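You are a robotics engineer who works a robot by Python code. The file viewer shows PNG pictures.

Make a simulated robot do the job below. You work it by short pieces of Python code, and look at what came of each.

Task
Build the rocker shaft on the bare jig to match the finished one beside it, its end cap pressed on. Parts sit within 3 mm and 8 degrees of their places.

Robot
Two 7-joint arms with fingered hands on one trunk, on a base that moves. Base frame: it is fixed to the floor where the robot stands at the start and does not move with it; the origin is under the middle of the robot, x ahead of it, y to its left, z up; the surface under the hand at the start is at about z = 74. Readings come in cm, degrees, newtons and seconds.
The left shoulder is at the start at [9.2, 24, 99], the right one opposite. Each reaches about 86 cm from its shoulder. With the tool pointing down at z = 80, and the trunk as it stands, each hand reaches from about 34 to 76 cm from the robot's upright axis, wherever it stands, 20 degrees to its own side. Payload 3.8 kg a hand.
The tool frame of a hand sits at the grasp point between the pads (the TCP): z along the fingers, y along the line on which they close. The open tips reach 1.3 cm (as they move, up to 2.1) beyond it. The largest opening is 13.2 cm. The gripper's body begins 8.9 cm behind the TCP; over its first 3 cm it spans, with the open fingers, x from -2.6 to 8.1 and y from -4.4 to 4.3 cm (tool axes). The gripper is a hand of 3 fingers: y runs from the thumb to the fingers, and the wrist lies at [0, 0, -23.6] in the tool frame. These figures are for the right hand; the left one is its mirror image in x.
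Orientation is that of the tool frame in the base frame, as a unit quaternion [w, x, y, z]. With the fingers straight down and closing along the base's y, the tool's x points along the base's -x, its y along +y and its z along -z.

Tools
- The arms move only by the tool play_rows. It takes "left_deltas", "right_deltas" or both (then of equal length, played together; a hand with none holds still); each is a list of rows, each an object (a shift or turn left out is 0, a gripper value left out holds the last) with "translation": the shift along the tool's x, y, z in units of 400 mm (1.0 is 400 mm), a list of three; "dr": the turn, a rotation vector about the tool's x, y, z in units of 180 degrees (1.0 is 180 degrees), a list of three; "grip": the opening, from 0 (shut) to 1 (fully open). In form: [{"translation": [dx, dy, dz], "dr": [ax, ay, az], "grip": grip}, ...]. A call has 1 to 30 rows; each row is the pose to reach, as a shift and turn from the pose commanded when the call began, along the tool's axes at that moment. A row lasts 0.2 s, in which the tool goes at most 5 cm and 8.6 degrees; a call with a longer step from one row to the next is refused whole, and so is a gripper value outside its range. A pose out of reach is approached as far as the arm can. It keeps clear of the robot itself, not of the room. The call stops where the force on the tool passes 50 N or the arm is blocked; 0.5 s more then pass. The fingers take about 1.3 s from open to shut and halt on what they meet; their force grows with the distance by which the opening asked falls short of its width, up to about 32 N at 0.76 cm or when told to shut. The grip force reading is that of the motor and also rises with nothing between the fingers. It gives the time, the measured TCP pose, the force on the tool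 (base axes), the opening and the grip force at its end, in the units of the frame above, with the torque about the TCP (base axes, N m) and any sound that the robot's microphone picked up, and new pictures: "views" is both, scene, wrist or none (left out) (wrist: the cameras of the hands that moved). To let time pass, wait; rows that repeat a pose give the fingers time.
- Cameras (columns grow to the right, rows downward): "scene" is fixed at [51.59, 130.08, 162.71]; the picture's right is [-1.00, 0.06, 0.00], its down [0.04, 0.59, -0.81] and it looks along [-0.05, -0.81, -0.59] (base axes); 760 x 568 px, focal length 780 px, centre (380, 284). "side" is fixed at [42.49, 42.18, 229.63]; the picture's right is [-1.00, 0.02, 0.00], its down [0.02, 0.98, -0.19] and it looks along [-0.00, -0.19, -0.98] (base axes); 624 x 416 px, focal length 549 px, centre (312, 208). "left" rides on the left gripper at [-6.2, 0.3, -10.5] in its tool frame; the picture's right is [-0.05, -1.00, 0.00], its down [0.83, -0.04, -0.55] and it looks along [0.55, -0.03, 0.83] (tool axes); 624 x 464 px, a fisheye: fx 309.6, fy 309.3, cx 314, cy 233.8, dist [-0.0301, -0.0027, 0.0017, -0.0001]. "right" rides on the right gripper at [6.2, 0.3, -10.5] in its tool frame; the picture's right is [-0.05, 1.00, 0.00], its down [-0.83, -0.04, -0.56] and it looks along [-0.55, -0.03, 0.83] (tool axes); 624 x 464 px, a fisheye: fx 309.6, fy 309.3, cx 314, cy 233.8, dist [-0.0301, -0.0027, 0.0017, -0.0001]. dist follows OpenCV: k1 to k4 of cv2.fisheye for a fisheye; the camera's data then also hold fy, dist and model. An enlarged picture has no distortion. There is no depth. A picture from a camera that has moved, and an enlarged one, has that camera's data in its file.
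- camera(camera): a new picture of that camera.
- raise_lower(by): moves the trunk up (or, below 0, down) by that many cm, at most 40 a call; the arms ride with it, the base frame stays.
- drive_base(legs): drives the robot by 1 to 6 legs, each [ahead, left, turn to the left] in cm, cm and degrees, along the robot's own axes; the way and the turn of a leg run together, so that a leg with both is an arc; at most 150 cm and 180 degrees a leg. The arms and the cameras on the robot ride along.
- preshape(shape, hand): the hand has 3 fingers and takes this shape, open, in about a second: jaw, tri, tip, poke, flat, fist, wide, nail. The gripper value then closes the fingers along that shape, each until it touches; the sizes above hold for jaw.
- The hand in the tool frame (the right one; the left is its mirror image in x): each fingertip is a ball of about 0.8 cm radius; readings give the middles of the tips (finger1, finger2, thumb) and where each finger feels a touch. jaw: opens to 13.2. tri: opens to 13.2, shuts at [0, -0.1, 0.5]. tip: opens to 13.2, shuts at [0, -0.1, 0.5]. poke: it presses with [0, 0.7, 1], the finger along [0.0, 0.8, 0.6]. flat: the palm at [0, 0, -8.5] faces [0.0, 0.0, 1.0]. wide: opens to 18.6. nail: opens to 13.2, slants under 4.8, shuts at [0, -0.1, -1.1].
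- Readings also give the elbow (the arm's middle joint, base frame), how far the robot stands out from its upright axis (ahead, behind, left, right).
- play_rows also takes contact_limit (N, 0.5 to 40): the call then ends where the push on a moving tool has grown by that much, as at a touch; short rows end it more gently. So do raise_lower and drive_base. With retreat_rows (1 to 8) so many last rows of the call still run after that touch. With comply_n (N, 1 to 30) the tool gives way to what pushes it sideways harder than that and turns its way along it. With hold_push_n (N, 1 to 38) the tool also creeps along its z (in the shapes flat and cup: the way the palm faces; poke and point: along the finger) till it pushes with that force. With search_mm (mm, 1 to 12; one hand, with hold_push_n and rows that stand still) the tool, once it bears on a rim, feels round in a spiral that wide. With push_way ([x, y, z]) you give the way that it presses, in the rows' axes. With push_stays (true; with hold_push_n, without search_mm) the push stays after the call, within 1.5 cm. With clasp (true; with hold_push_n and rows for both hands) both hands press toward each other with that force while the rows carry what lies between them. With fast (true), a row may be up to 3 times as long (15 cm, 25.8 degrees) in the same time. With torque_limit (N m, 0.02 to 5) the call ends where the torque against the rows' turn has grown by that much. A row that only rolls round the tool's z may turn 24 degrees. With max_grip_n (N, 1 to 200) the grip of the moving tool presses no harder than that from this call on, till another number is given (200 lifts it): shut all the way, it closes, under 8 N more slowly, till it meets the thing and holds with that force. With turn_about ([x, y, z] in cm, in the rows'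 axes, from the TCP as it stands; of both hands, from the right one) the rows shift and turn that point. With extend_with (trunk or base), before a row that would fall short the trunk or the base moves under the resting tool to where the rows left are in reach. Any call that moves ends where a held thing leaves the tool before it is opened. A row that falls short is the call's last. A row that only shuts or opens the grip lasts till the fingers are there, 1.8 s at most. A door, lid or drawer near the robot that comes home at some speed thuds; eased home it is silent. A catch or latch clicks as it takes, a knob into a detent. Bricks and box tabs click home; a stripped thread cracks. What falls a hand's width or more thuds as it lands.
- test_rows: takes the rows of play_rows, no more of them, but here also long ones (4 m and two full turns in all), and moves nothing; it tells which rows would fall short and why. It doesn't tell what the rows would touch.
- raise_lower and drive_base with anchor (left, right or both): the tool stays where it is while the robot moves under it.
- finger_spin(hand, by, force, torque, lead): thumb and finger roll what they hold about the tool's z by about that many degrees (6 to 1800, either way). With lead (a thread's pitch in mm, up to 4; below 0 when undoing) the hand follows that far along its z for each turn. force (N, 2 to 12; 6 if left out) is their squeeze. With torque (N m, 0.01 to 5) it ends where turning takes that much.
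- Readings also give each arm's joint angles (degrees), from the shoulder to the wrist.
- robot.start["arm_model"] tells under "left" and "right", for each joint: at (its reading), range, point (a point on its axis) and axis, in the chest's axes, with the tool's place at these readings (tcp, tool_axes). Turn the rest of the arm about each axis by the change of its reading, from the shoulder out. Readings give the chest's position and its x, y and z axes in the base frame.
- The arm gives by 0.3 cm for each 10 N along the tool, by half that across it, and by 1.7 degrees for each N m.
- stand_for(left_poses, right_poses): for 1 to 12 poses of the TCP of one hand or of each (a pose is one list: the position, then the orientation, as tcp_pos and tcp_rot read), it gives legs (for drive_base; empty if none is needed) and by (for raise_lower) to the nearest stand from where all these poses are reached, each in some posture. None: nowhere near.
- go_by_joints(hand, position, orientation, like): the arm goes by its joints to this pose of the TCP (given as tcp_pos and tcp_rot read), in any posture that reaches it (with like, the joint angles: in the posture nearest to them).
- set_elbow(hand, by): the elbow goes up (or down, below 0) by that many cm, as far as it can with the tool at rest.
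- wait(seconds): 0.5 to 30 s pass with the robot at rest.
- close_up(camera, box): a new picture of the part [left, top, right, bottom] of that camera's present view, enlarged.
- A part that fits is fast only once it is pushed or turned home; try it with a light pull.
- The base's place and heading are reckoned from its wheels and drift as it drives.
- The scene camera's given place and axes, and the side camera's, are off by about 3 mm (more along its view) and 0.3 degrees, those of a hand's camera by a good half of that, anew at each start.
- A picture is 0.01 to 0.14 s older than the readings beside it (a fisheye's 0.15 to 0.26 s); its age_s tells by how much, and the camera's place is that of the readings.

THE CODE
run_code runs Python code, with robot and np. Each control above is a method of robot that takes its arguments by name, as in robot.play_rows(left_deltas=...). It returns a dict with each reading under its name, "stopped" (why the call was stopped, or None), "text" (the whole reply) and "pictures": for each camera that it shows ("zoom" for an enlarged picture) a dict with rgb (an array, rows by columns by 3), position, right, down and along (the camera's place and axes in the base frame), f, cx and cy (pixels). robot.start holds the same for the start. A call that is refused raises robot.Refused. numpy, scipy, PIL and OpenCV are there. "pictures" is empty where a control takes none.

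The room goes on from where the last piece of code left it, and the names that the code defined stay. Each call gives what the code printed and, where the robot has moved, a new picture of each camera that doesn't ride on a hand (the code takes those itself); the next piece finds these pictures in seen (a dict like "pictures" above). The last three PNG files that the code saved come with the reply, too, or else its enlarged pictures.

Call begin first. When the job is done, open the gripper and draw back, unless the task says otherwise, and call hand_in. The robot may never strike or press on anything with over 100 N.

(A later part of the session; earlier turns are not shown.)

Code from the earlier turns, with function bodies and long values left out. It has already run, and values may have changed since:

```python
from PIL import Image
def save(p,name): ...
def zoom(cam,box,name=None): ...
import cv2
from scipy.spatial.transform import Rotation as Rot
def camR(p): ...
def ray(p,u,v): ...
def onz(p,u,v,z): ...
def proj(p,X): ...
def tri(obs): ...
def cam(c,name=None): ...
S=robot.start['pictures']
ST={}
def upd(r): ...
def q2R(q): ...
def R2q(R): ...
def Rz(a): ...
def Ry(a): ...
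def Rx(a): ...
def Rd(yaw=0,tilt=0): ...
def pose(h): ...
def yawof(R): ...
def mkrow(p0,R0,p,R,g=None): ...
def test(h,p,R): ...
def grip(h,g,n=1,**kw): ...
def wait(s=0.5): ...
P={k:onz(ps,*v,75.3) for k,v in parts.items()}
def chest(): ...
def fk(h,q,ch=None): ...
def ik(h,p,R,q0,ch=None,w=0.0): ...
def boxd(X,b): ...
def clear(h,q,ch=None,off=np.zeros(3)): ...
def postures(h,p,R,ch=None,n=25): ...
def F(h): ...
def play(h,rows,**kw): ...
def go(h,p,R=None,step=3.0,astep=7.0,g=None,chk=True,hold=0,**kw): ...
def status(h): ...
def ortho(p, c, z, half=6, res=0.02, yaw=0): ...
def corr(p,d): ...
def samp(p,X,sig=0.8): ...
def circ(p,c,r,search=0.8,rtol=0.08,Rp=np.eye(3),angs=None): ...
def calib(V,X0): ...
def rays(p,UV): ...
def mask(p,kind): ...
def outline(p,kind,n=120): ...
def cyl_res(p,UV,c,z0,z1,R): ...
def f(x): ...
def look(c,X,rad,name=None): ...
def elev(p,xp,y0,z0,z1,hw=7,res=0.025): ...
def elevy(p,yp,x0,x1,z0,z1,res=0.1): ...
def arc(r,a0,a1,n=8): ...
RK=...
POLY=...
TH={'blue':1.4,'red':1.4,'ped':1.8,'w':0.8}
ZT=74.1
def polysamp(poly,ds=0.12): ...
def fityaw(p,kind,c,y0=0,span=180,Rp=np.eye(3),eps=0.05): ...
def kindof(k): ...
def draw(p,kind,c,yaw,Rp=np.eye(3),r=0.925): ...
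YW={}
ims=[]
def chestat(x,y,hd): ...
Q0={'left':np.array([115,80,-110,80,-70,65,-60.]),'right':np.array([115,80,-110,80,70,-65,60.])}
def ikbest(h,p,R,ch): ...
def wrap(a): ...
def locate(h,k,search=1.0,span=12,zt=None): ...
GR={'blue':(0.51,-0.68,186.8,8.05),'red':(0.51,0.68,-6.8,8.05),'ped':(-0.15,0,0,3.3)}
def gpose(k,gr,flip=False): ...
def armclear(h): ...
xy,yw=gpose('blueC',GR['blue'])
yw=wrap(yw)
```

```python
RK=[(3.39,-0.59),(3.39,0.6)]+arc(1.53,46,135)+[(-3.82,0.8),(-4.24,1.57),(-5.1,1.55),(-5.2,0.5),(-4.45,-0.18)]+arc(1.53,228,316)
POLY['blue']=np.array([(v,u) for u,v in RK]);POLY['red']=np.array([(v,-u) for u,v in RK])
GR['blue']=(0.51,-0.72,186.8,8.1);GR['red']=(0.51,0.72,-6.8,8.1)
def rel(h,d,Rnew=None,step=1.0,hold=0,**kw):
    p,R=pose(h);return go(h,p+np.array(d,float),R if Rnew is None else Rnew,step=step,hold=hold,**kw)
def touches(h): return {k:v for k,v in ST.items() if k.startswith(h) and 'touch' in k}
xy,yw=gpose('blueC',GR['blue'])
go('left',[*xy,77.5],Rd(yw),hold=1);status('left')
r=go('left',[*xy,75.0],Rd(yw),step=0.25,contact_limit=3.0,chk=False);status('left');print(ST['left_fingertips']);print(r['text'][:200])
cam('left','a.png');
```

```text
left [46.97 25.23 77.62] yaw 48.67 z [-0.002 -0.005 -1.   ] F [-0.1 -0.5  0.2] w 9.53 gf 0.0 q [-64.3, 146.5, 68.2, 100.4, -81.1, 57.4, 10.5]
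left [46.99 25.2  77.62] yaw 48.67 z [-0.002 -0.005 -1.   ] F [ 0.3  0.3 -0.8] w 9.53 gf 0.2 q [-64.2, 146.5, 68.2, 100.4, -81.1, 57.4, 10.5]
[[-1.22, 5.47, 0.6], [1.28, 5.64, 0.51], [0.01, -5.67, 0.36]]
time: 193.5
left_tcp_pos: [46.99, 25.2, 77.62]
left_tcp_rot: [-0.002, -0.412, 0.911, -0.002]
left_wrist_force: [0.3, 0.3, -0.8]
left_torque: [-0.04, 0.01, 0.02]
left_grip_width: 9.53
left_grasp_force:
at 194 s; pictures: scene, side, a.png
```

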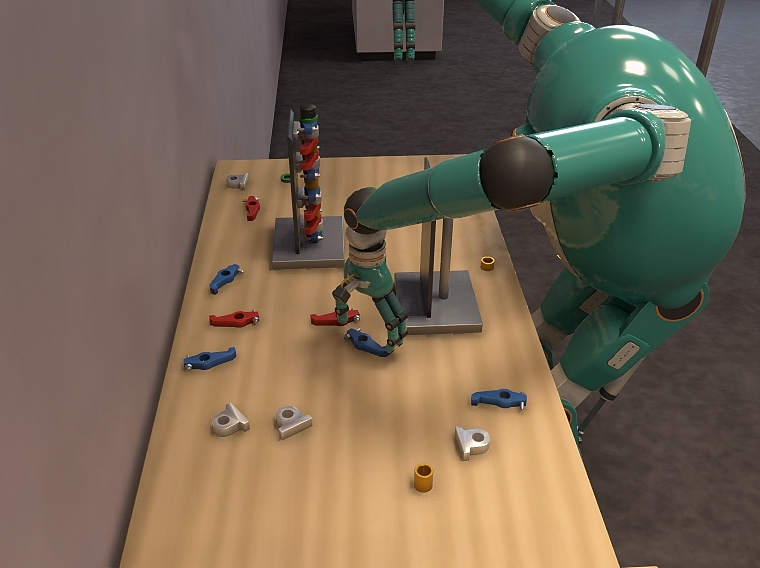

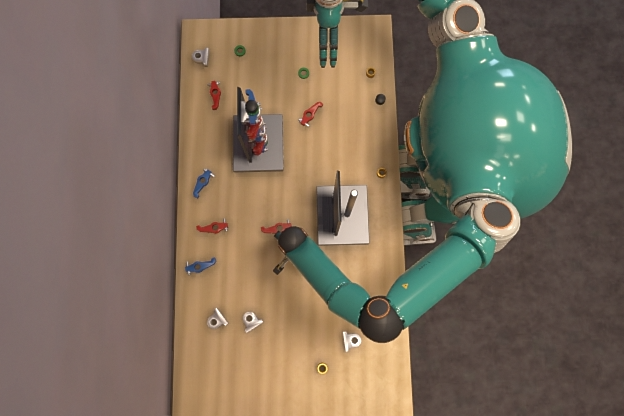

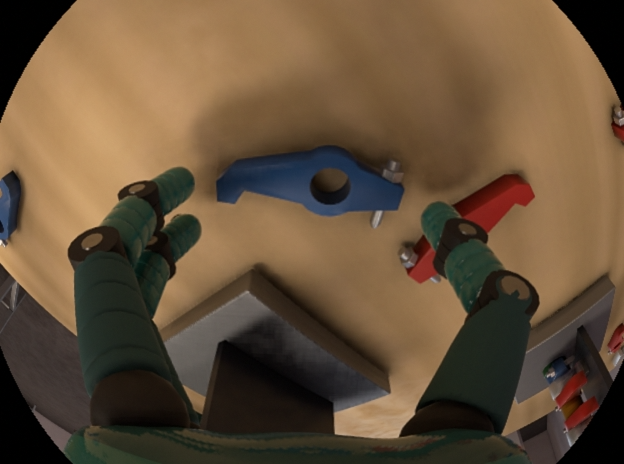

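```python
print(r['text']); print(r['stopped']); print([k for k in r.keys()])
```

```text
time: 193.5
left_tcp_pos: [46.99, 25.2, 77.62]
left_tcp_rot: [-0.002, -0.412, 0.911, -0.002]
left_wrist_force: [0.3, 0.3, -0.8]
left_torque: [-0.04, 0.01, 0.02]
left_grip_width: 9.53
left_grasp_force: 0.2
left_shape: jaw
left_fingertips: [[-1.22, 5.47, 0.6], [1.28, 5.64, 0.51], [0.01, -5.67, 0.36]]
left_joint angles: [-64.2, 146.5, 68.2, 100.4, -81.1, 57.4, 10.5]
left_elbow: [29.16, 43.41, 116.68]
left hand out of reach, approached as far as the arm can: row 1 (row 1: joint 1, 2 at its end (1 is at the shoulder); short by 0.4 cm and 0.0 degrees)
right_tcp_pos: [38.08, -21.96, 111.91]
right_tcp_rot: [0.002, -0.002, 1.0, 0.003]
right_wrist_force: [0.2, 1.2, 1.1]
right_torque: [-0.02, 0.0, -0.02]
right_grip_width: 13.19
right_grasp_force: 0.1
right_shape: jaw
right_fingertips: [[1.17, 7.37, 0.53], [-1.19, 7.38, 0.65], [0.04, -7.47, 0.38]]
right_joint angles: [125.9, 82.0, -59.2, 114.9, 123.5, -109.8, -20.0]
right_elbow: [26.43, -46.99, 123.62]
left joints allow a turn about the tool's z of: [180.0, -160.0]
trunk travel left (down, up): [-40.4, 7.8]
robot x, y, heading: [0.2, 0.04, -0.0]
stands out: [53.6, 28.0, 51.5, 53.8]
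chest position: [3.3, -0.16, 110.32]
chest axes: [[0.9161, 0.0, -0.4009], [0.0, 1.0, 0.0], [0.4009, 0.0, 0.9161]]
None
['stopped', 'text', 'time', 'left_tcp_pos', 'left_tcp_rot', 'left_wrist_force', 'left_torque', 'left_grip_width', 'left_grasp_force', 'left_shape', 'left_fingertips', 'left_joint angles', 'left_elbow', 'left hand out of reach, approached as far as the arm can', 'right_tcp_pos', 'right_tcp_rot', 'right_wrist_force', 'right_torque', 'right_grip_width', 'right_grasp_force', 'right_shape', 'right_fingertips', 'right_joint angles', 'right_elbow', "left joints allow a turn about the tool's z of", 'trunk travel left (down, up)', 'robot x, y, heading', 'stands out', 'chest position', 'chest axes', 'pictures']
at 194 s; pictures: none, as the robot has not moved
```

```python
def play(h,rows,**kw):
    for k in list(ST):
        if 'mean force' in k or 'touch' in k or 'out of reach' in k: ST.pop(k)
    r=upd(robot.play_rows(**{h+'_deltas':rows},**kw))
    for k in r:
        if 'out of reach' in k: raise Exception(k+str(r[k]))
    for l in r['text'].split('\n'):
        if any(w in l for w in('sound','thud','click','heard','crack')): print('SOUND:',l)
    return r
def joints(h,p,R,q0):
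    q,e=ik(h,np.array(p,float),R,np.array(q0,float));assert e<0.1,(q,e)
    r=upd(robot.go_by_joints(hand=h,position=list(map(float,p)),orientation=R2q(R),like=[float(x) for x in q]))
    if r['stopped']: print('STOPPED',r['stopped'])
    status(h);return r
rel('left',[0,0,8],step=2);go('left',[48,42,98]);go('left',[48,44,108])
joints('left',[52,40,106],Rd(yw),[140,80,-100,90,-60,90,-10])
go('left',[48,36,95],Rd(yw)); go('left',[*xy,86],Rd(yw));print(armclear('left'))
go('left',[*xy,79.5],Rd(yw),hold=1); print(armclear('left'));status('left')
Image.fromarray(locate('left','blueC')).save('a.png')
```

```text
left [ 51.99  40.09 105.96] yaw 48.52 z [-0.001  0.002 -1.   ] F [0.2 0.  0.3] w 9.53 gf 0.1 q [139.5, 87.0, -105.2, 82.7, -67.1, 95.9, -20.0]
{'bare': 6.6, 'master': 22.0, 'table': 17.3, 'wall': 29.5}
{'bare': 5.2, 'master': 21.3, 'table': 10.9, 'wall': 29.4}
left [47.33 25.01 79.45] yaw 48.52 z [ 0.003  0.003 -1.   ] F [-0.6  1.1 -0.2] w 9.53 gf 0.0 q [119.7, 72.5, -115.1, 110.4, -84.2, 57.0, 16.1]
blueC at [47.848 24.925 75.5  ] r 0.928 e 0.0049 yaw -138.1 s 5.9
at 209 s; pictures: scene, side, a.png
```

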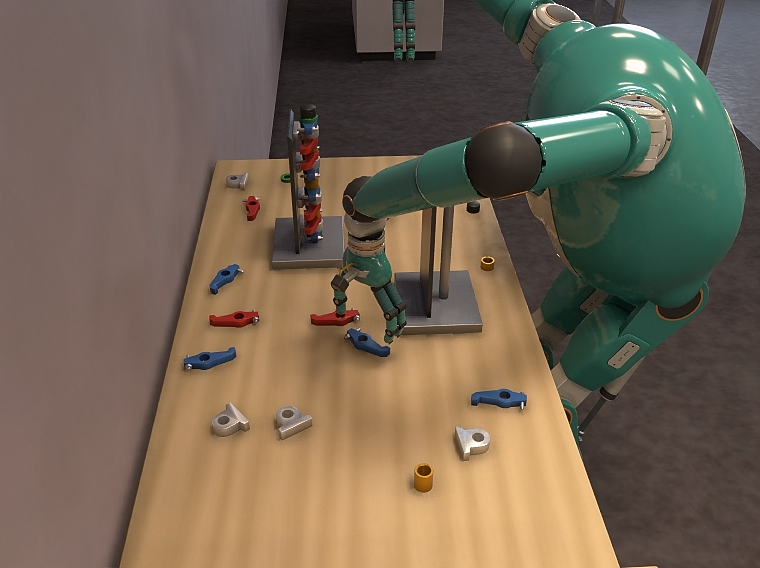

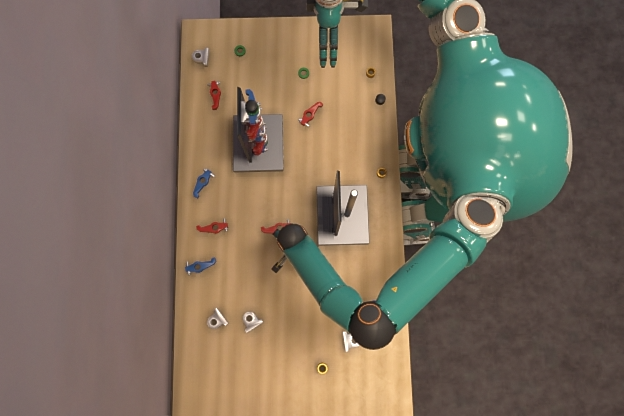

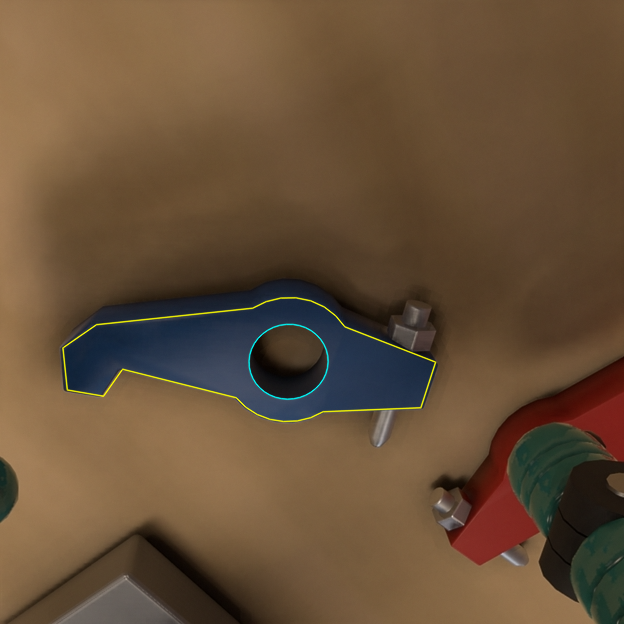

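```python
status('left')
xy,yw=gpose('blueC',GR['blue']);print(xy,yw)
go('left',[*xy,77.3],Rd(yw),hold=2);status('left');wait(.5);status('left')
r=go('left',[*xy,75.0],Rd(yw),step=0.2,contact_limit=3.0,chk=False);status('left');print(touches('left'))
wait(.5);status('left')
cam('left','a.png');
```

```text
left [47.29 24.99 79.48] yaw 48.52 z [ 0.007  0.003 -1.   ] F [-0.05  0.28  0.02] w 9.53 gf 0.2 q [119.7, 72.6, -115.1, 110.5, -84.2, 56.9, 16.2]
[46.987 25.121] 48.69999999999865
left [46.84 25.26 77.44] yaw 49.03 z [-0.003  0.003 -1.   ] F [ 0.78 -0.29 -0.42] w 9.53 gf 0.1 q [116.3, 70.6, -116.0, 109.0, -85.8, 54.3, 17.1]
left [46.86 25.25 77.45] yaw 49.03 z [-0.002  0.004 -1.   ] F [-0.08  0.3  -0.27] w 9.53 gf 0.1 q [116.3, 70.6, -116.0, 109.0, -85.8, 54.3, 17.1]
STOPPED stopped in row 13 (left hand): the force on the tool changed by as much as was asked; the commanded pose now lies on the row's line, as far along as the tool got [47.11 25.04 75.42] [ 0.  -0.3  0.7]
left [47.11 25.04 75.42] yaw 48.52 z [-0.005 -0.002 -1.   ] F [ 0.  -0.3  0.7] w 9.53 gf 0.0 q [113.6, 68.8, -116.0, 107.2, -87.2, 52.3, 17.1]
{}
left [47.11 25.05 75.42] yaw 48.52 z [-0.005 -0.002 -1.   ] F [ 0.19 -0.21  0.08] w 9.53 gf 0.0 q [113.6, 68.8, -116.0, 107.3, -87.2, 52.3, 17.1]
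at 214 s; pictures: scene, side, a.png
```

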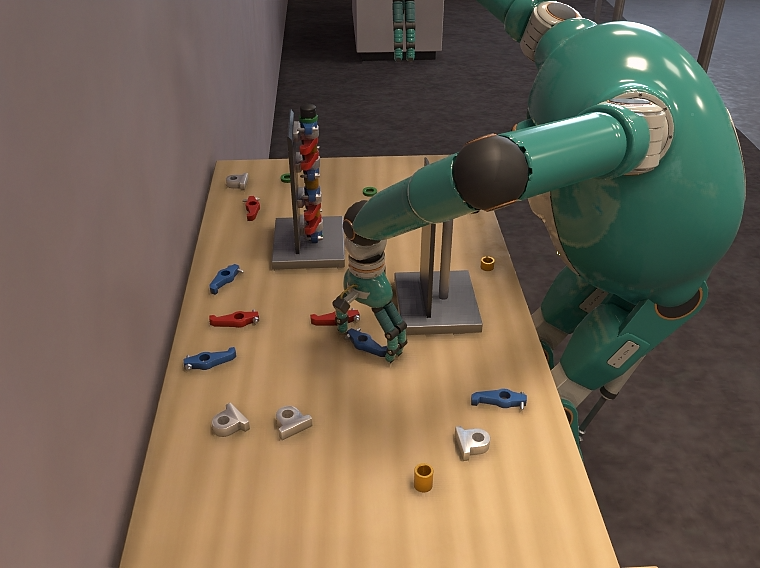

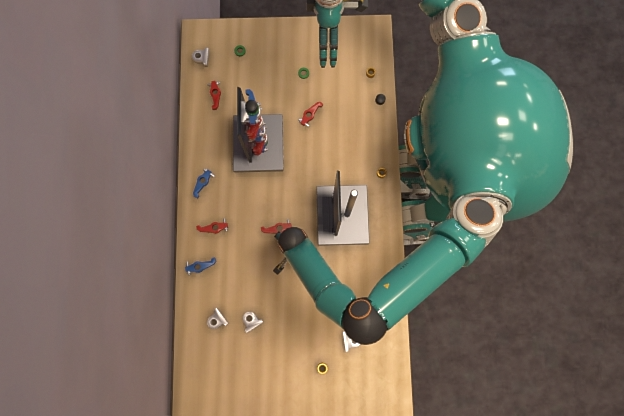

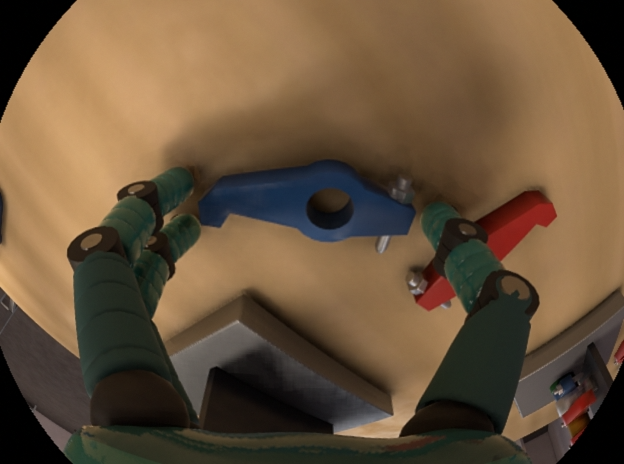

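```python
def nudge(h,d,drv=(0,0,0),n=1,hold=1,g=None,**kw):
    p,R=pose(h);rows=[]
    for i in range(1,n+1):
        r={'translation':[float(x) for x in R.T@np.array(d,float)*i/n/40],'dr':[float(x) for x in R.T@np.array(drv,float)*i/n/180]}
        if g is not None: r['grip']=float(g)
        rows.append(r)
    r=play(h,rows+[rows[-1]]*hold,**kw)
    if r['stopped']: print('STOPPED',r['stopped'][:90],pose(h)[0],F(h))
    return r
def grip(h,g,n=1,**kw): return play(h,[{'grip':float(g)}]*n,**kw)
def tcam(p,h):
    # the picture's camera in the tool frame
    t,R=pose(h);q=dict(p);q['position']=R.T@(np.array(p['position'])-t)
    for k in('right','down','along'): q[k]=R.T@np.array(p[k])
    return q
nudge('left',[0,0,0.12])
r=grip('left',0,2,max_grip_n=8);status('left');print(ST['left_fingertips'],touches('left'))
zg=pose('left')[0][2]
Image.fromarray(locate('left','blueC')).save('a.png')
nudge('left',[0,0,3],n=4);status('left');print(ST['left_fingertips'],touches('left'))
Image.fromarray(locate('left','blueC',zt=ZT+pose('left')[0][2]-zg)).save('b.png');cam('left','c.png');
```

```text
left [46.97 24.99 75.49] yaw 48.52 z [-0.005 -0.002 -1.   ] F [-0.16  0.03 -0.03] w 7.59 gf 8.5 q [113.7, 68.9, -115.9, 107.3, -87.1, 52.4, 17.0]
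[[-1.26, 4.67, 0.52], [1.17, 4.3, 0.5], [0.02, -5.03, 0.37]] {'left_touch': [[-0.67, 4.23, 0.53], [0.54, 4.32, 0.41], [-0.12, -4.27, 0.36]]}
blueC at [47.97  25.009 75.5  ] r 0.923 e 0.0024 yaw -137.9 s 5.6
left [47.05 25.05 78.55] yaw 48.52 z [-0.005 -0.002 -1.   ] F [-0.5 -0.1 -0.6] w 7.6 gf 7.5 q [116.7, 71.5, -114.5, 109.4, -84.9, 55.9, 16.0]
[[-1.26, 4.67, 0.52], [1.17, 4.3, 0.5], [0.02, -5.03, 0.37]] {'left_touch': [[-0.74, 4.28, 0.45], [0.52, 4.3, 0.35], [-0.12, -4.27, 0.4]]}
blueC at [47.993 24.865 78.56 ] r 0.942 e 0.0037 yaw -137.9 s 5.2
at 218 s; pictures: scene, side, a.png, b.png, c.png
```

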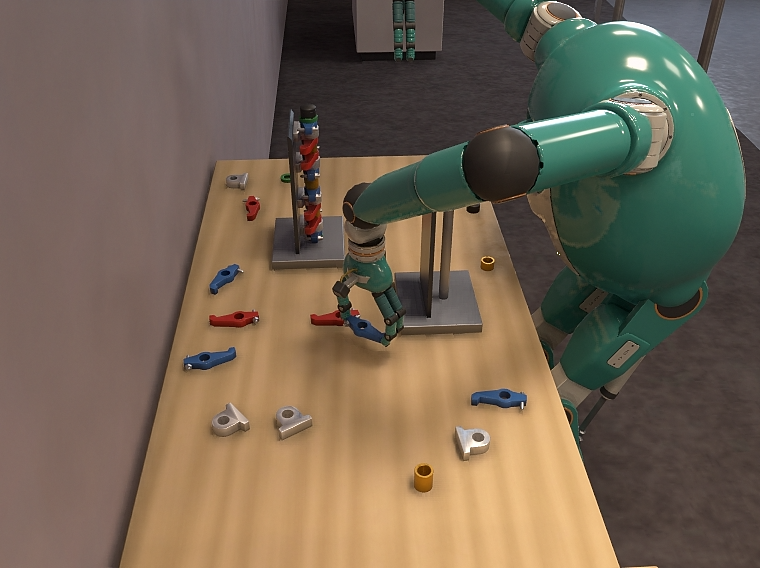

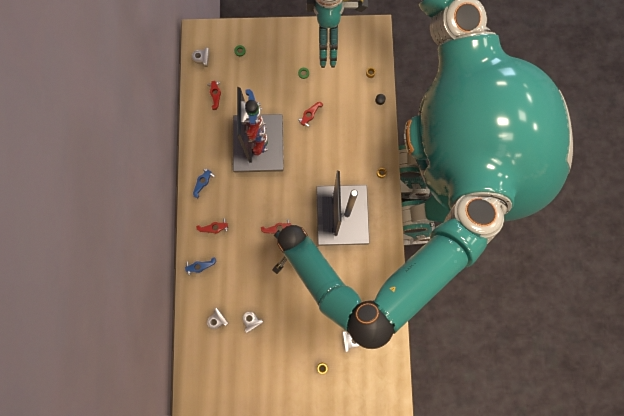

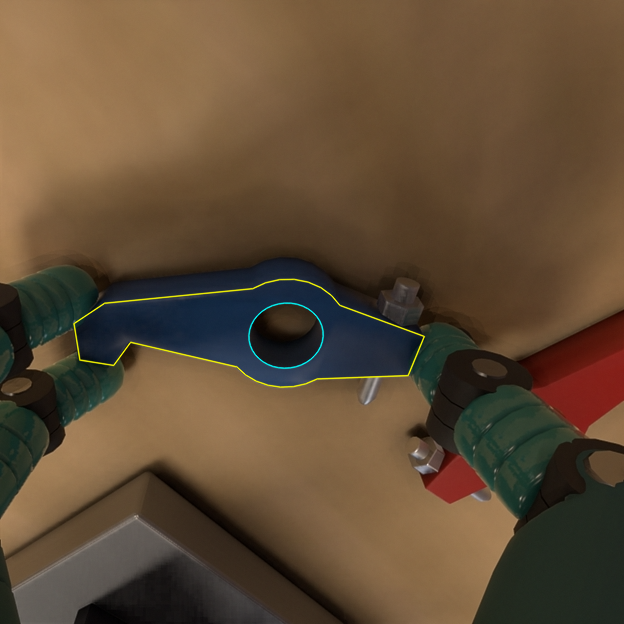

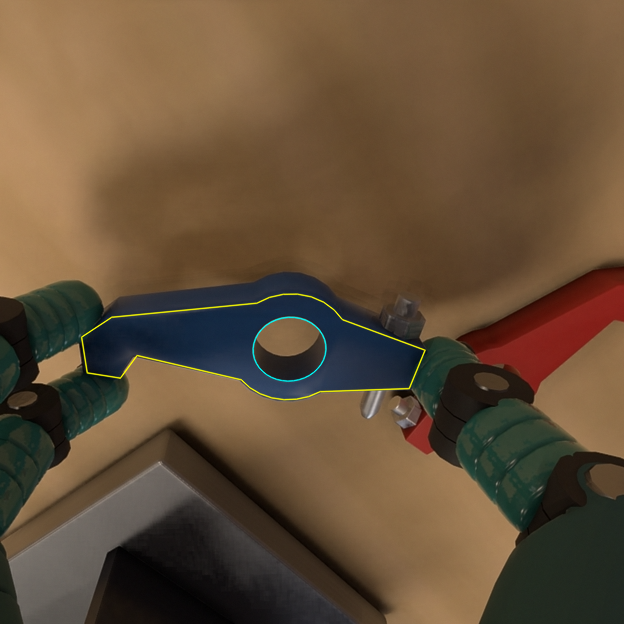

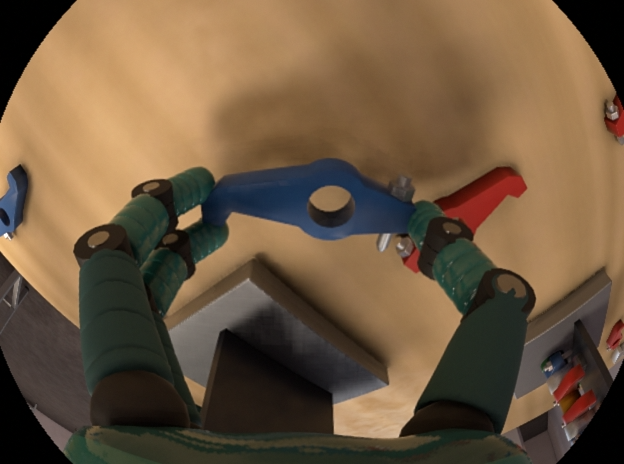

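```python
for st in [(-12,14.7,0),(-16,14.7,0),(-12,10,0)]:
    ch=chestat(*st)
    for h in('left','right'):
        for p in [[32.5,14.7,108],[32.5,14.7,97]]+([[30,40,75.5],[45,40,75.5],[22,50,75.5],[45,55,75.5]] if h=='left' else [[22,-20,75.5],[21.5,2.5,75.5],[42,-16,75.5],[44,-29,75.5]]):
            q,e=ikbest(h,p,Rd(0),ch);print(st,h,p,q.round(0),round(e,2),clear(h,q,ch)['bare'])
```

```text
(-12, 14.7, 0) left [32.5, 14.7, 108] [ 154.   44. -102.   90.  -48.   83.  -21.] 0.0 8.9
(-12, 14.7, 0) left [32.5, 14.7, 97] [ 149.   42. -111.  100.  -53.   67.  -18.] 0.0 -2.1
(-12, 14.7, 0) left [30, 40, 75.5] [ 110.   77. -109.  120.  -96.   57.  -23.] 0.0 13.3
(-12, 14.7, 0) left [45, 40, 75.5] [ 115.   59. -116.   82.  -71.   55.  -51.] 0.0 15.1
(-12, 14.7, 0) left [22, 50, 75.5] [ 106.   99. -114.  131. -103.   54.  -34.] 0.0 24.7
(-12, 14.7, 0) left [45, 55, 75.5] [ 110.   71. -115.   73.  -66.   57.  -73.] 0.0 29.3
(-12, 14.7, 0) right [32.5, 14.7, 108] [145.  45. -89.  90. 124. -90. -16.] 0.0 8.9
(-12, 14.7, 0) right [32.5, 14.7, 97] [135.  44. -91. 100. 113. -80. -10.] 0.0 -2.1
(-12, 14.7, 0) right [22, -20, 75.5] [ 106.   99. -114.  132.   77.  -55.  -32.] 0.0 24.2
(-12, 14.7, 0) right [21.5, 2.5, 75.5] [101.  58. -94. 133.  72. -72.  10.] 0.0 5.6
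(-12, 14.7, 0) right [42, -16, 75.5] [ 107.   70. -104.   89.   99.  -60.  -51.] 0.0 19.4
(-12, 14.7, 0) right [44, -29, 75.5] [ 101.   76. -103.   72.  108.  -62.  -76.] 0.0 31.2
(-16, 14.7, 0) left [32.5, 14.7, 108] [ 152.   41. -103.   81.  -49.   85.  -28.] 0.0 8.9
(-16, 14.7, 0) left [32.5, 14.7, 97] [ 146.   40. -111.   90.  -53.   70.  -24.] 0.0 -2.1
(-16, 14.7, 0) left [30, 40, 75.5] [ 113.   72. -112.  111.  -90.   56.  -30.] 0.0 13.3
(-16, 14.7, 0) left [45, 40, 75.5] [ 113.   53. -114.   69.  -66.   59.  -59.] 0.0 15.1
(-16, 14.7, 0) left [22, 50, 75.5] [ 108.   94. -114.  124.  -97.   54.  -38.] 0.0 24.7
(-16, 14.7, 0) left [45, 55, 75.5] [ 107.   63. -112.   58.  -62.   61.  -80.] 0.0 28.8
(-16, 14.7, 0) right [32.5, 14.7, 108] [142.  42. -88.  81. 121. -93. -22.] 0.0 8.9
(-16, 14.7, 0) right [32.5, 14.7, 97] [135.  42. -93.  90. 114. -80. -17.] 0.0 -2.1
(-16, 14.7, 0) right [22, -20, 75.5] [ 107.   94. -112.  124.   82.  -55.  -37.] 0.0 24.2
(-16, 14.7, 0) right [21.5, 2.5, 75.5] [104.  58. -97. 125.  77. -68.   2.] 0.0 5.6
(-16, 14.7, 0) right [42, -16, 75.5] [ 98.  65. -90.  78.  96. -68. -57.] 0.0 19.4
(-16, 14.7, 0) right [44, -29, 75.5] [ 99.  68. -97.  58. 109. -66. -82.] 0.0 32.1
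(-12, 10, 0) left [32.5, 14.7, 108] [ 157.   51. -107.   96.  -47.   81.  -25.] 0.0 8.9
(-12, 10, 0) left [32.5, 14.7, 97] [ 149.   50. -112.  105.  -56.   67.  -19.] 0.0 -2.1
(-12, 10, 0) left [30, 40, 75.5] [ 110.   83. -112.  119.  -95.   56.  -32.] 0.0 13.3
(-12, 10, 0) left [45, 40, 75.5] [ 114.   63. -116.   81.  -70.   56.  -57.] 0.0 15.1
(-12, 10, 0) left [22, 50, 75.5] [ 107.  105. -117.  127.  -99.   53.  -46.] 0.0 24.7
(-12, 10, 0) left [45, 55, 75.5] [ 107.   73. -114.   67.  -63.   58.  -82.] 0.0 27.3
(-12, 10, 0) right [32.5, 14.7, 108] [147.  37. -90.  83. 125. -90. -15.] 0.0 8.9
(-12, 10, 0) right [32.5, 14.7, 97] [136.  36. -91.  93. 114. -80.  -9.] 0.0 -2.1
(-12, 10, 0) right [22, -20, 75.5] [ 104.   91. -109.  135.   74.  -57.  -21.] 0.0 24.2
(-12, 10, 0) right [21.5, 2.5, 75.5] [102.  49. -93. 128.  74. -74.  14.] 0.0 5.6
(-12, 10, 0) right [42, -16, 75.5] [ 98.  66. -89.  91.  91. -68. -44.] 0.0 19.4
(-12, 10, 0) right [44, -29, 75.5] [ 103.   74. -102.   78.  104.  -62.  -67.] 0.0 32.5
at 218 s; pictures: none, as the robot has not moved
```

```python
ZT=74.05
HELD={}
def turn_to(h,p,yaw,tilt=0,g=None,step=3.0):
    # go with the yaw unwrapped so that joint 7 stays in range
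    p0,R0=pose(h);y0=yawof(R0);q7=ST[h+'_joint angles'][6]
    qq,_=ik(h,np.array(p,float),Rd(y0),np.array(ST[h+'_joint angles']))
    d=wrap(yaw-y0);opts=[x for x in(d,d-360,d+360) if abs(qq[6]+x)<171]
    if not opts: raise Exception('joint 7 range %s %s'%(qq[6],d))
    d=min(opts,key=abs);n=int(np.ceil(max(abs(d),1)/150))
    for i in range(1,n+1):
        r=go(h,p0+(np.array(p)-p0)*i/n,Rd(y0+d*i/n,tilt*i/n),g=g,step=step)
    return r
def settle(h,p,R,tol=0.12,n=3):
    for i in range(n):
        p0,R0=pose(h);e=np.array(p)-p0;rv=np.degrees(Rot.from_matrix(R@R0.T).as_rotvec())
        if np.linalg.norm(e)<tol and np.linalg.norm(rv)<0.6: break
        nudge(h,e*0.8,rv*0.8,n=int(np.linalg.norm(e)/2)+1,hold=1)
def inhand(h,k):
    t,R=pose(h);HELD[h]=(k,R.T@(P[k]-t),R.T@Rz(YW.get(k,0)))
def pick(h,k,gr,flip=False,force=8,extra=1.5,lift=4,show='a.png',tilt=0):
    # the hand hovers over the part already
    locate(h,k);xy,yw=gpose(k,gr,flip);R=Rd(yw,tilt)
    go(h,[*xy,77.8],R,hold=1,g=(gr[3]+extra)/13.2);locate(h,k,search=0.4,span=4);xy,yw=gpose(k,gr,flip);R=Rd(yw,tilt)
    settle(h,[*xy,77.6],R)
    r=nudge(h,[0,0,-2.9],n=14,hold=0,contact_limit=3.0)
    z=pose(h)[0][2]
    if z>75.75+1.2*abs(np.sin(np.radians(tilt))): raise Exception('touched too high')
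    nudge(h,[0,0,0.12]);grip(h,0,2,max_grip_n=force)
    print('grip w',ST[h+'_grip_width'],'f',ST[h+'_grasp_force'],ST.get(h+'_touch'))
    if abs(ST[h+'_grip_width']-gr[3])>0.9: raise Exception('odd width')
    locate(h,k,search=0.6,span=12);inhand(h,k)
    nudge(h,[0,0,lift],n=int(lift/0.8));wait(.5)
    t,R=pose(h);c=t+R@HELD[h][1];z=look(h,c,6);Image.fromarray(draw(z,kindof(k),c,0,R@HELD[h][2])).save(show)
def place(h,xy,yaw,zc=82,extra=1.5):
    k,c_,Rp=HELD[h];R=Rz(yaw)@Rp.T;tgt=np.array([xy[0],xy[1],ZT+TH[kindof(k)]])-R@c_
    tl=np.degrees(np.arcsin(np.clip((Rz(-yawof(R))@R[:,2])[0],-1,1)))
    turn_to(h,[tgt[0],tgt[1],max(zc,pose(h)[0][2])],yawof(R),tl)
    go(h,tgt+[0,0,1.2],R,hold=1)
    nudge(h,[0,0,-2.0],n=10,hold=0,contact_limit=3.0)
    t,R=pose(h);P[k]=t+R@c_;Rq=R@Rp;YW[k]=np.degrees(np.arctan2(Rq[1,0],Rq[0,0]))
    nudge(h,[0,0,0.05]);grip(h,(ST[h+'_grip_width']+extra+0.4)/13.2,2);nudge(h,[0,0,5],n=4);HELD.pop(h)
    print('placed',k,P[k],YW[k])
inhand('left','blueC')
go('left',[48,33,83])
place('left',[41,44],0)
Image.fromarray(locate('left','blueC')).save('a.png');status('left')
```

```text
STOPPED stopped in row 8 (left hand): the force on the tool changed by as much as was asked; the c [41.57 43.22 75.53] [-0.8 -0.3  0.8]
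placed blueC [41.016 43.97  75.538] 0.006784277294071416
blueC at [40.928 44.141 75.45 ] r 0.930 e 0.0026 yaw -1.2 s 6.4
left [41.67 43.37 80.55] yaw -173.69 z [ 0.006  0.006 -1.   ] F [-0.11  0.3  -0.15] w 9.55 gf 0.1 q [111.6, 99.8, -114.6, 111.1, -84.8, 58.4, 126.5]
at 230 s; pictures: scene, side, a.png
```

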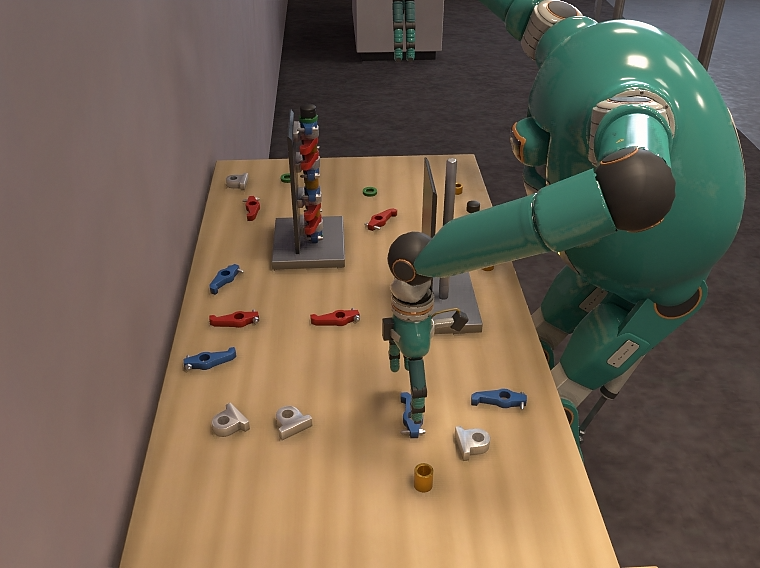

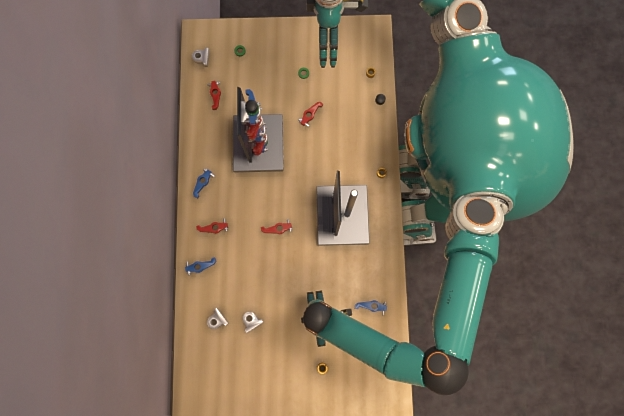

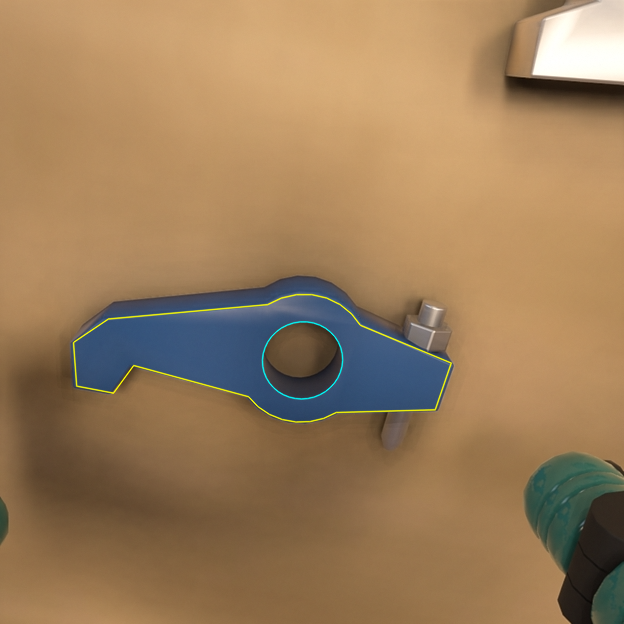

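```python
def hover(h,k,gr,flip=False,via=None,z=80.5,tilt=0,extra=1.5):
    xy,yw=gpose(k,gr,flip)
    if via is not None: turn_to(h,via,yw,tilt,g=(gr[3]+extra)/13.2)
    turn_to(h,[*xy,max(z,min(pose(h)[0][2],86))],yw,tilt,g=(gr[3]+extra)/13.2);print(armclear(h))
    go(h,[*xy,z],Rd(yw,tilt),hold=1);print(armclear(h))
nudge('left',[0,0,3],n=2)
hover('left','redD',GR['red'],via=[52,32,85])
pick('left','redD',GR['red'])
go('left',[52,32,82]);place('left',[34,31],0);Image.fromarray(locate('left','redD')).save('b.png');status('left')
nudge('left',[0,0,3],n=2)
go('left',[45,40,85])
hover('left','pedC',GR['ped'])
pick('left','pedC',GR['ped'],show='c.png');status('left');print(ST['left_fingertips'])
```

```text
{'bare': 7.1, 'master': 13.7, 'table': 16.3, 'wall': 24.8}
{'bare': 6.0, 'master': 13.8, 'table': 11.8, 'wall': 24.3}
redD at [51.555 18.186 75.45 ] r 0.928 e 0.0048 yaw -77.5 s 5.1
redD at [51.744 18.106 75.45 ] r 0.936 e 0.0054 yaw -76.8 s 4.9
STOPPED stopped in row 13 (left hand): the force on the tool changed by as much as was asked; the  [52.61 17.75 75.47] [ 0.4 -0.3  0.7]
grip w 7.94 f 8.1 [[-0.47, 4.58, 0.45], [0.7, 4.44, 0.49], [0.08, -4.3, 0.4]]
redD at [51.709 18.135 75.45 ] r 0.930 e 0.0050 yaw -76.4 s 5.7
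STOPPED stopped in row 9 (left hand): the force on the tool changed by as much as was asked; the c [34.62 31.7  75.47] [ 0.3  0.4 -0.6]
placed redD [34.098 31.107 75.292] -0.2906767074623883
redD at [34.106 31.012 75.45 ] r 0.926 e 0.0028 yaw 1.4 s 7.5
left [34.54 31.66 80.65] yaw -7.57 z [-0.    -0.002 -1.   ] F [ 0.06 -0.45  0.35] w 9.53 gf 0.1 q [99.4, 96.6, -99.9, 134.4, -98.5, 62.3, -37.2]
{'bare': 12.9, 'master': 38.2, 'table': 16.2, 'wall': 16.2}
{'bare': 12.0, 'master': 38.1, 'table': 11.9, 'wall': 16.1}
pedC at [60.377 43.089 75.85 ] r 0.932 e 0.0017 yaw 120.4 s 8.5
pedC at [60.225 43.014 75.85 ] r 0.929 e 0.0021 yaw 120.4 s 8.0
STOPPED stopped in row 13 (left hand): the force on the tool changed by as much as was asked; the  [60.35 42.9  75.47] [0.6 0.1 0.4]
grip w 3.16 f 5.6 [[-1.04, 1.84, 0.54], [0.84, 1.74, 0.47], [-0.06, -1.75, 0.42]]
pedC at [60.129 42.937 75.85 ] r 0.933 e 0.0020 yaw 116.2 s 7.1
left [60.29 42.99 79.45] yaw 120.25 z [ 0.001 -0.003 -1.   ] F [ 0.12 -0.18  0.01] w 3.05 gf 8.1 q [99.8, 66.9, -99.5, 57.5, -69.3, 68.0, 38.3]
[[-1.2, 2.35, 0.55], [1.15, 2.2, 0.47], [0.01, -2.39, 0.37]]
at 281 s; pictures: scene, side, a.png, b.png, c.png
```

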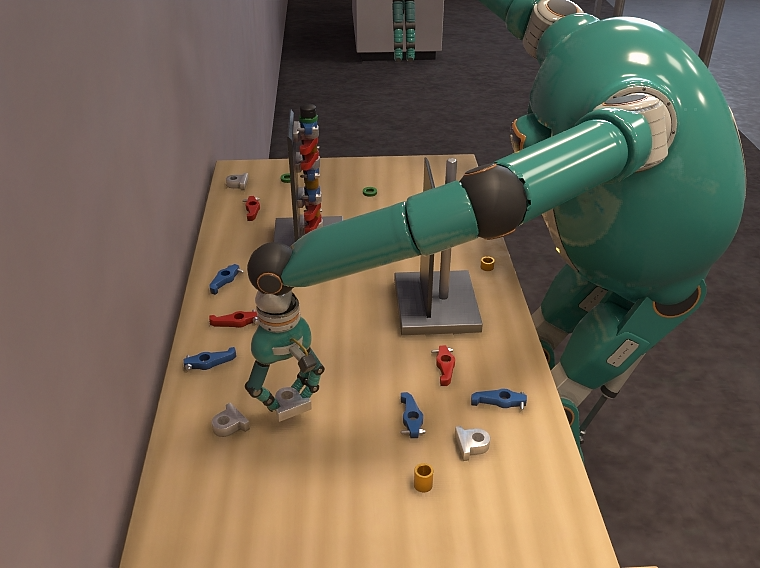

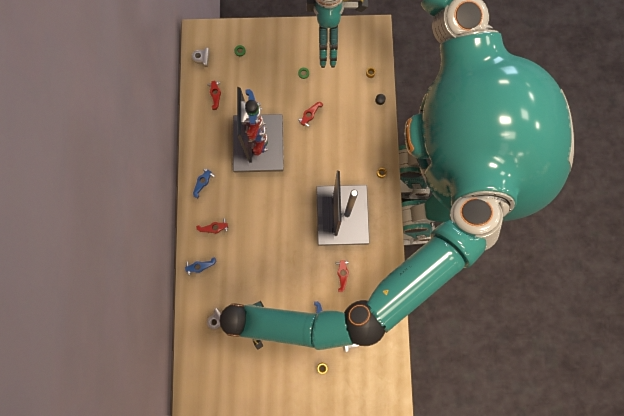

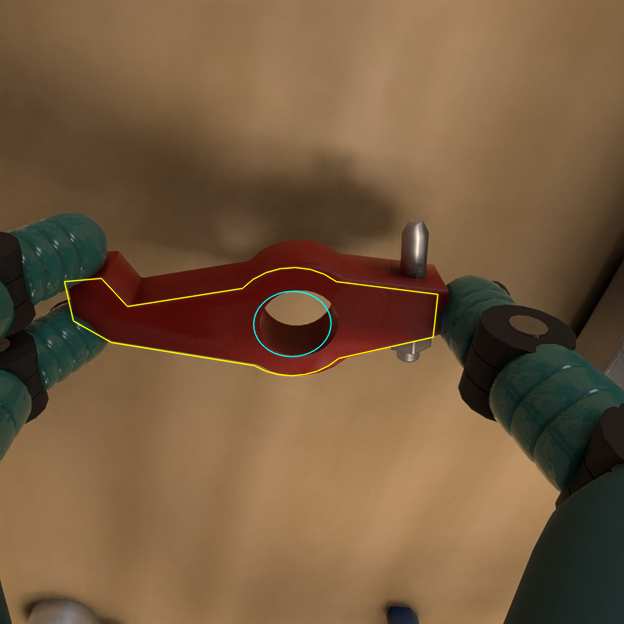

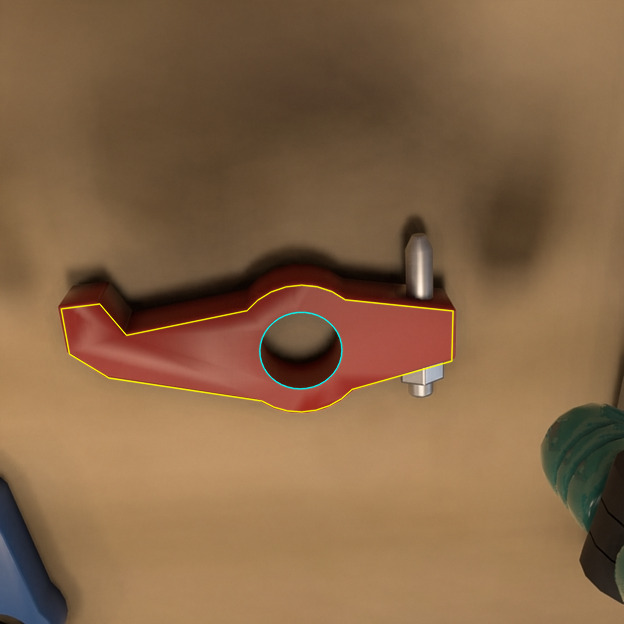

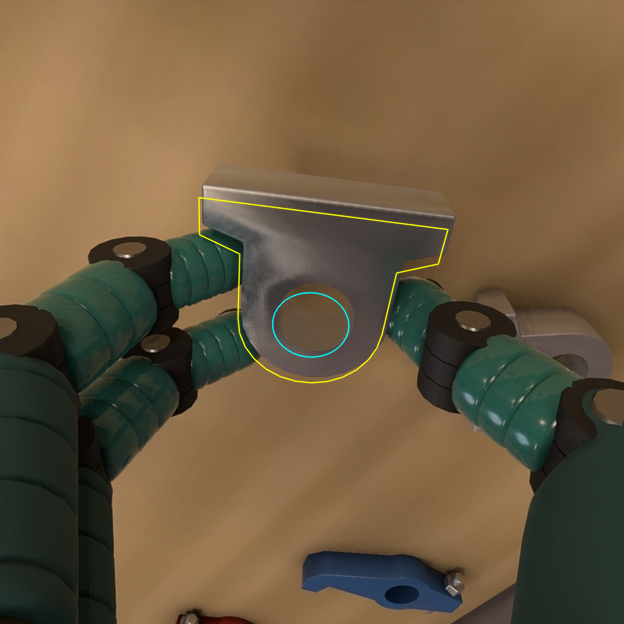

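```python
def refit(h,name=None,search=0.6,span=12):
    k,c_,Rp=HELD[h];kd=kindof(k);wait(.5);t,R=pose(h);c=t+R@c_;z=look(h,c,6 if kd!='ped' else 4.5)
    c,r_,e=circ(z,c,0.925,search=search,rtol=0.0,Rp=R@Rp);y,s=fityaw(z,kd,c,0,span,Rp=R@Rp)
    HELD[h]=(k,R.T@(c-t),Rp@Rz(y));print('in hand',HELD[h][1],'r %.3f e %.4f dyaw %.1f s %.1f'%(r_,e,y,s))
    im=draw(z,kd,c,0,R@HELD[h][2])
    if name: Image.fromarray(im).save(name)
    return im
refit('left','a.png')
place('left',[48,53.5],0);Image.fromarray(locate('left','pedC')).save('b.png')
go('left',[50,50,90]);turn_to('left',[55,45,110],120);status('left');status('right')
```

```text
in hand [-0.138  0.094 -0.35 ] r 0.941 e 0.0037 dyaw -0.2 s 6.9
STOPPED stopped in row 9 (left hand): the force on the tool changed by as much as was asked; the c [47.89 53.39 75.44] [-0.7 -1.1  1.8]
placed pedC [48.02  53.493 75.791] 0.07468574786065751
pedC at [47.799 53.592 75.85 ] r 0.930 e 0.0020 yaw -0.1 s 9.4
left [ 55.12  45.08 110.16] yaw 120.41 z [ 0.002 -0.001 -1.   ] F [-0.8  0.   0.3] w 4.92 gf 0.1 q [127.1, 80.8, -89.0, 61.5, -74.4, 105.3, 39.1]
right [ 37.9  -21.95 111.79] yaw 0.23 z [ 0.004  0.006 -1.   ] F [0.4 0.7 0.4] w 13.19 gf 0.1 q [118.2, 80.6, -54.8, 115.9, 121.1, -109.6, -19.5]
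at 297 s; pictures: scene, side, a.png, b.png
```

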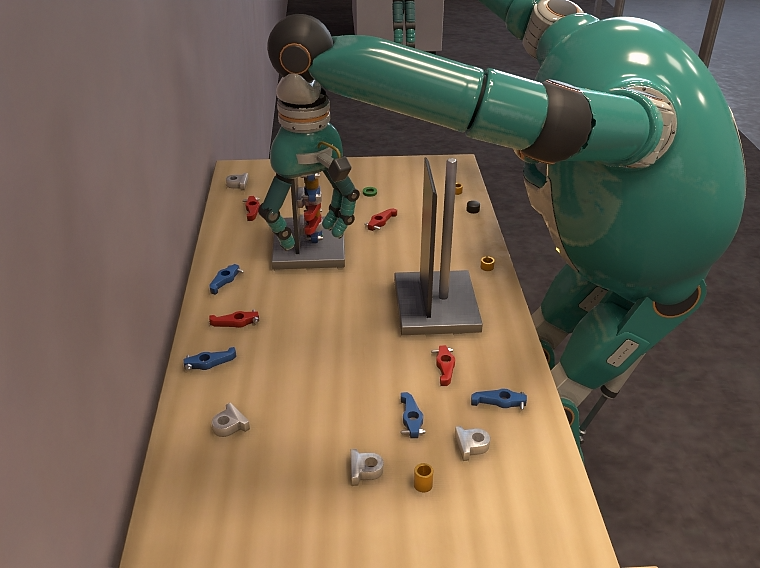

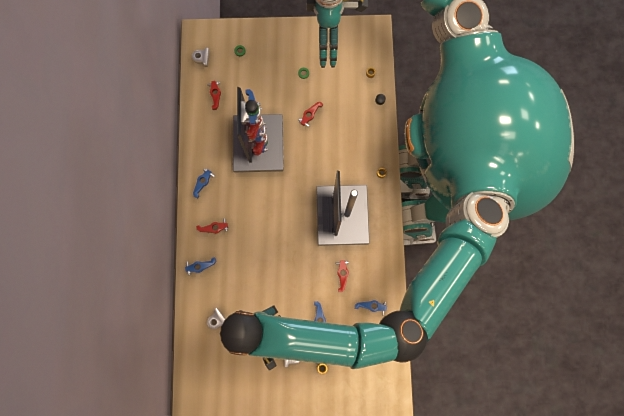

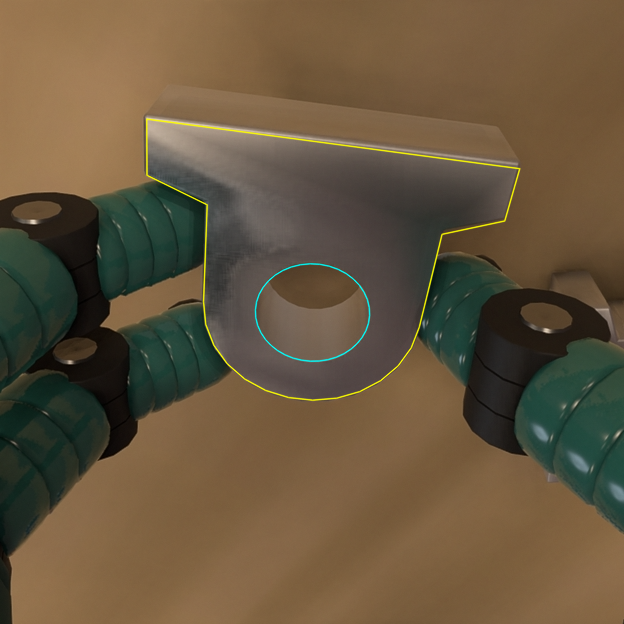

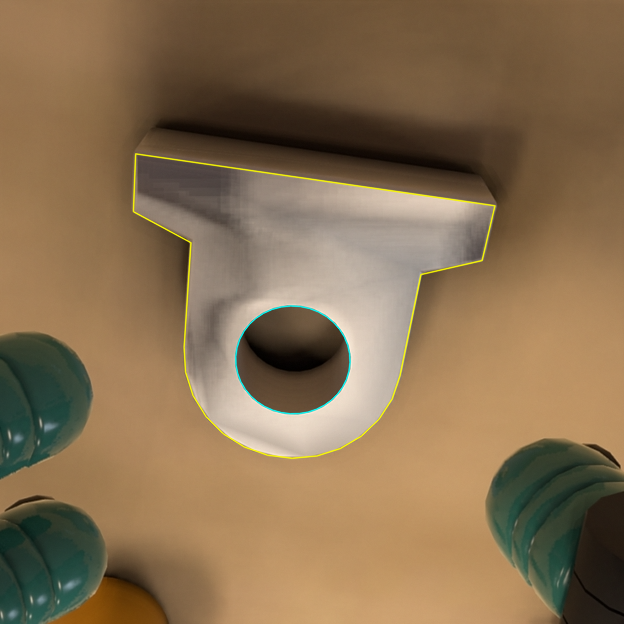

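```python
print(ST['chest position'],ST['chest axes'],ST['trunk travel left (down, up)'],ST['robot x, y, heading'])
def drive(x,y,hd,**kw):
    x0,y0,h0=ST['robot x, y, heading'];d=Rz(-h0)@np.array([x-x0,y-y0,0]);legs=[]
    if np.linalg.norm(d)>0.3: legs.append([float(d[0]),float(d[1]),0.0])
    if abs(hd-h0)>0.5: legs.append([0.0,0.0,float(hd-h0)])
    r=upd(robot.drive_base(legs=legs,**kw));print(r['stopped'],ST['robot x, y, heading'],ST['chest position'],ST['trunk travel left (down, up)']);return r
r=drive(0,10,-15);r=drive(6.5,10,-15);print(r['text']);
```

```text
[2.69, -0.05, 111.79] [[0.9296, 0.0, -0.3685], [0.0, 1.0, 0.0], [0.3685, 0.0, 0.9296]] [-41.5, 6.6] [0.2, 0.04, -0.0]
None [-0.27, 9.51, -14.8] [2.43, 9.19, 111.81] [-41.5, 6.6]
None [6.12, 10.35, -14.9] [9.01, 9.64, 111.73] [-41.5, 6.6]
time: 301.5
left_tcp_pos: [71.16, 39.83, 110.26]
left_tcp_rot: [0.0, 0.796, -0.605, 0.003]
left_wrist_force: [-0.3, -0.1, 0.8]
left_torque: [-0.04, -0.04, 0.02]
left_grip_width: 4.92
left_grasp_force: 0.1
left_shape: jaw
left_fingertips: [[-1.18, 3.28, 0.51], [1.16, 3.28, 0.49], [0.07, -3.42, 0.44]]
left_joint angles: [127.1, 80.8, -89.0, 61.5, -74.5, 105.3, 39.0]
left_elbow: [43.7, 48.77, 125.06]
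right_tcp_pos: [37.52, -20.57, 111.8]
right_tcp_rot: [0.002, 0.127, 0.992, 0.002]
right_wrist_force: [-0.2, -0.4, 0.2]
right_torque: [0.0, 0.0, 0.01]
right_grip_width: 13.19
right_grasp_force: 0.1
right_shape: jaw
right_fingertips: [[1.17, 7.37, 0.53], [-1.19, 7.38, 0.65], [0.04, -7.47, 0.38]]
right_joint angles: [118.2, 80.6, -54.8, 115.9, 121.1, -109.6, -19.5]
right_elbow: [19.96, -41.85, 124.16]
trunk travel left (down, up): [-41.5, 6.6]
robot x, y, heading: [6.12, 10.35, -14.9]
stands out: [61.7, 28.0, 53.7, 54.0]
chest position: [9.01, 9.64, 111.73]
chest axes: [[0.8991, -0.2371, -0.3678], [0.2551, 0.9669, 0.0002], [0.3556, -0.094, 0.9299]]
at 301 s; pictures: scene, side
```

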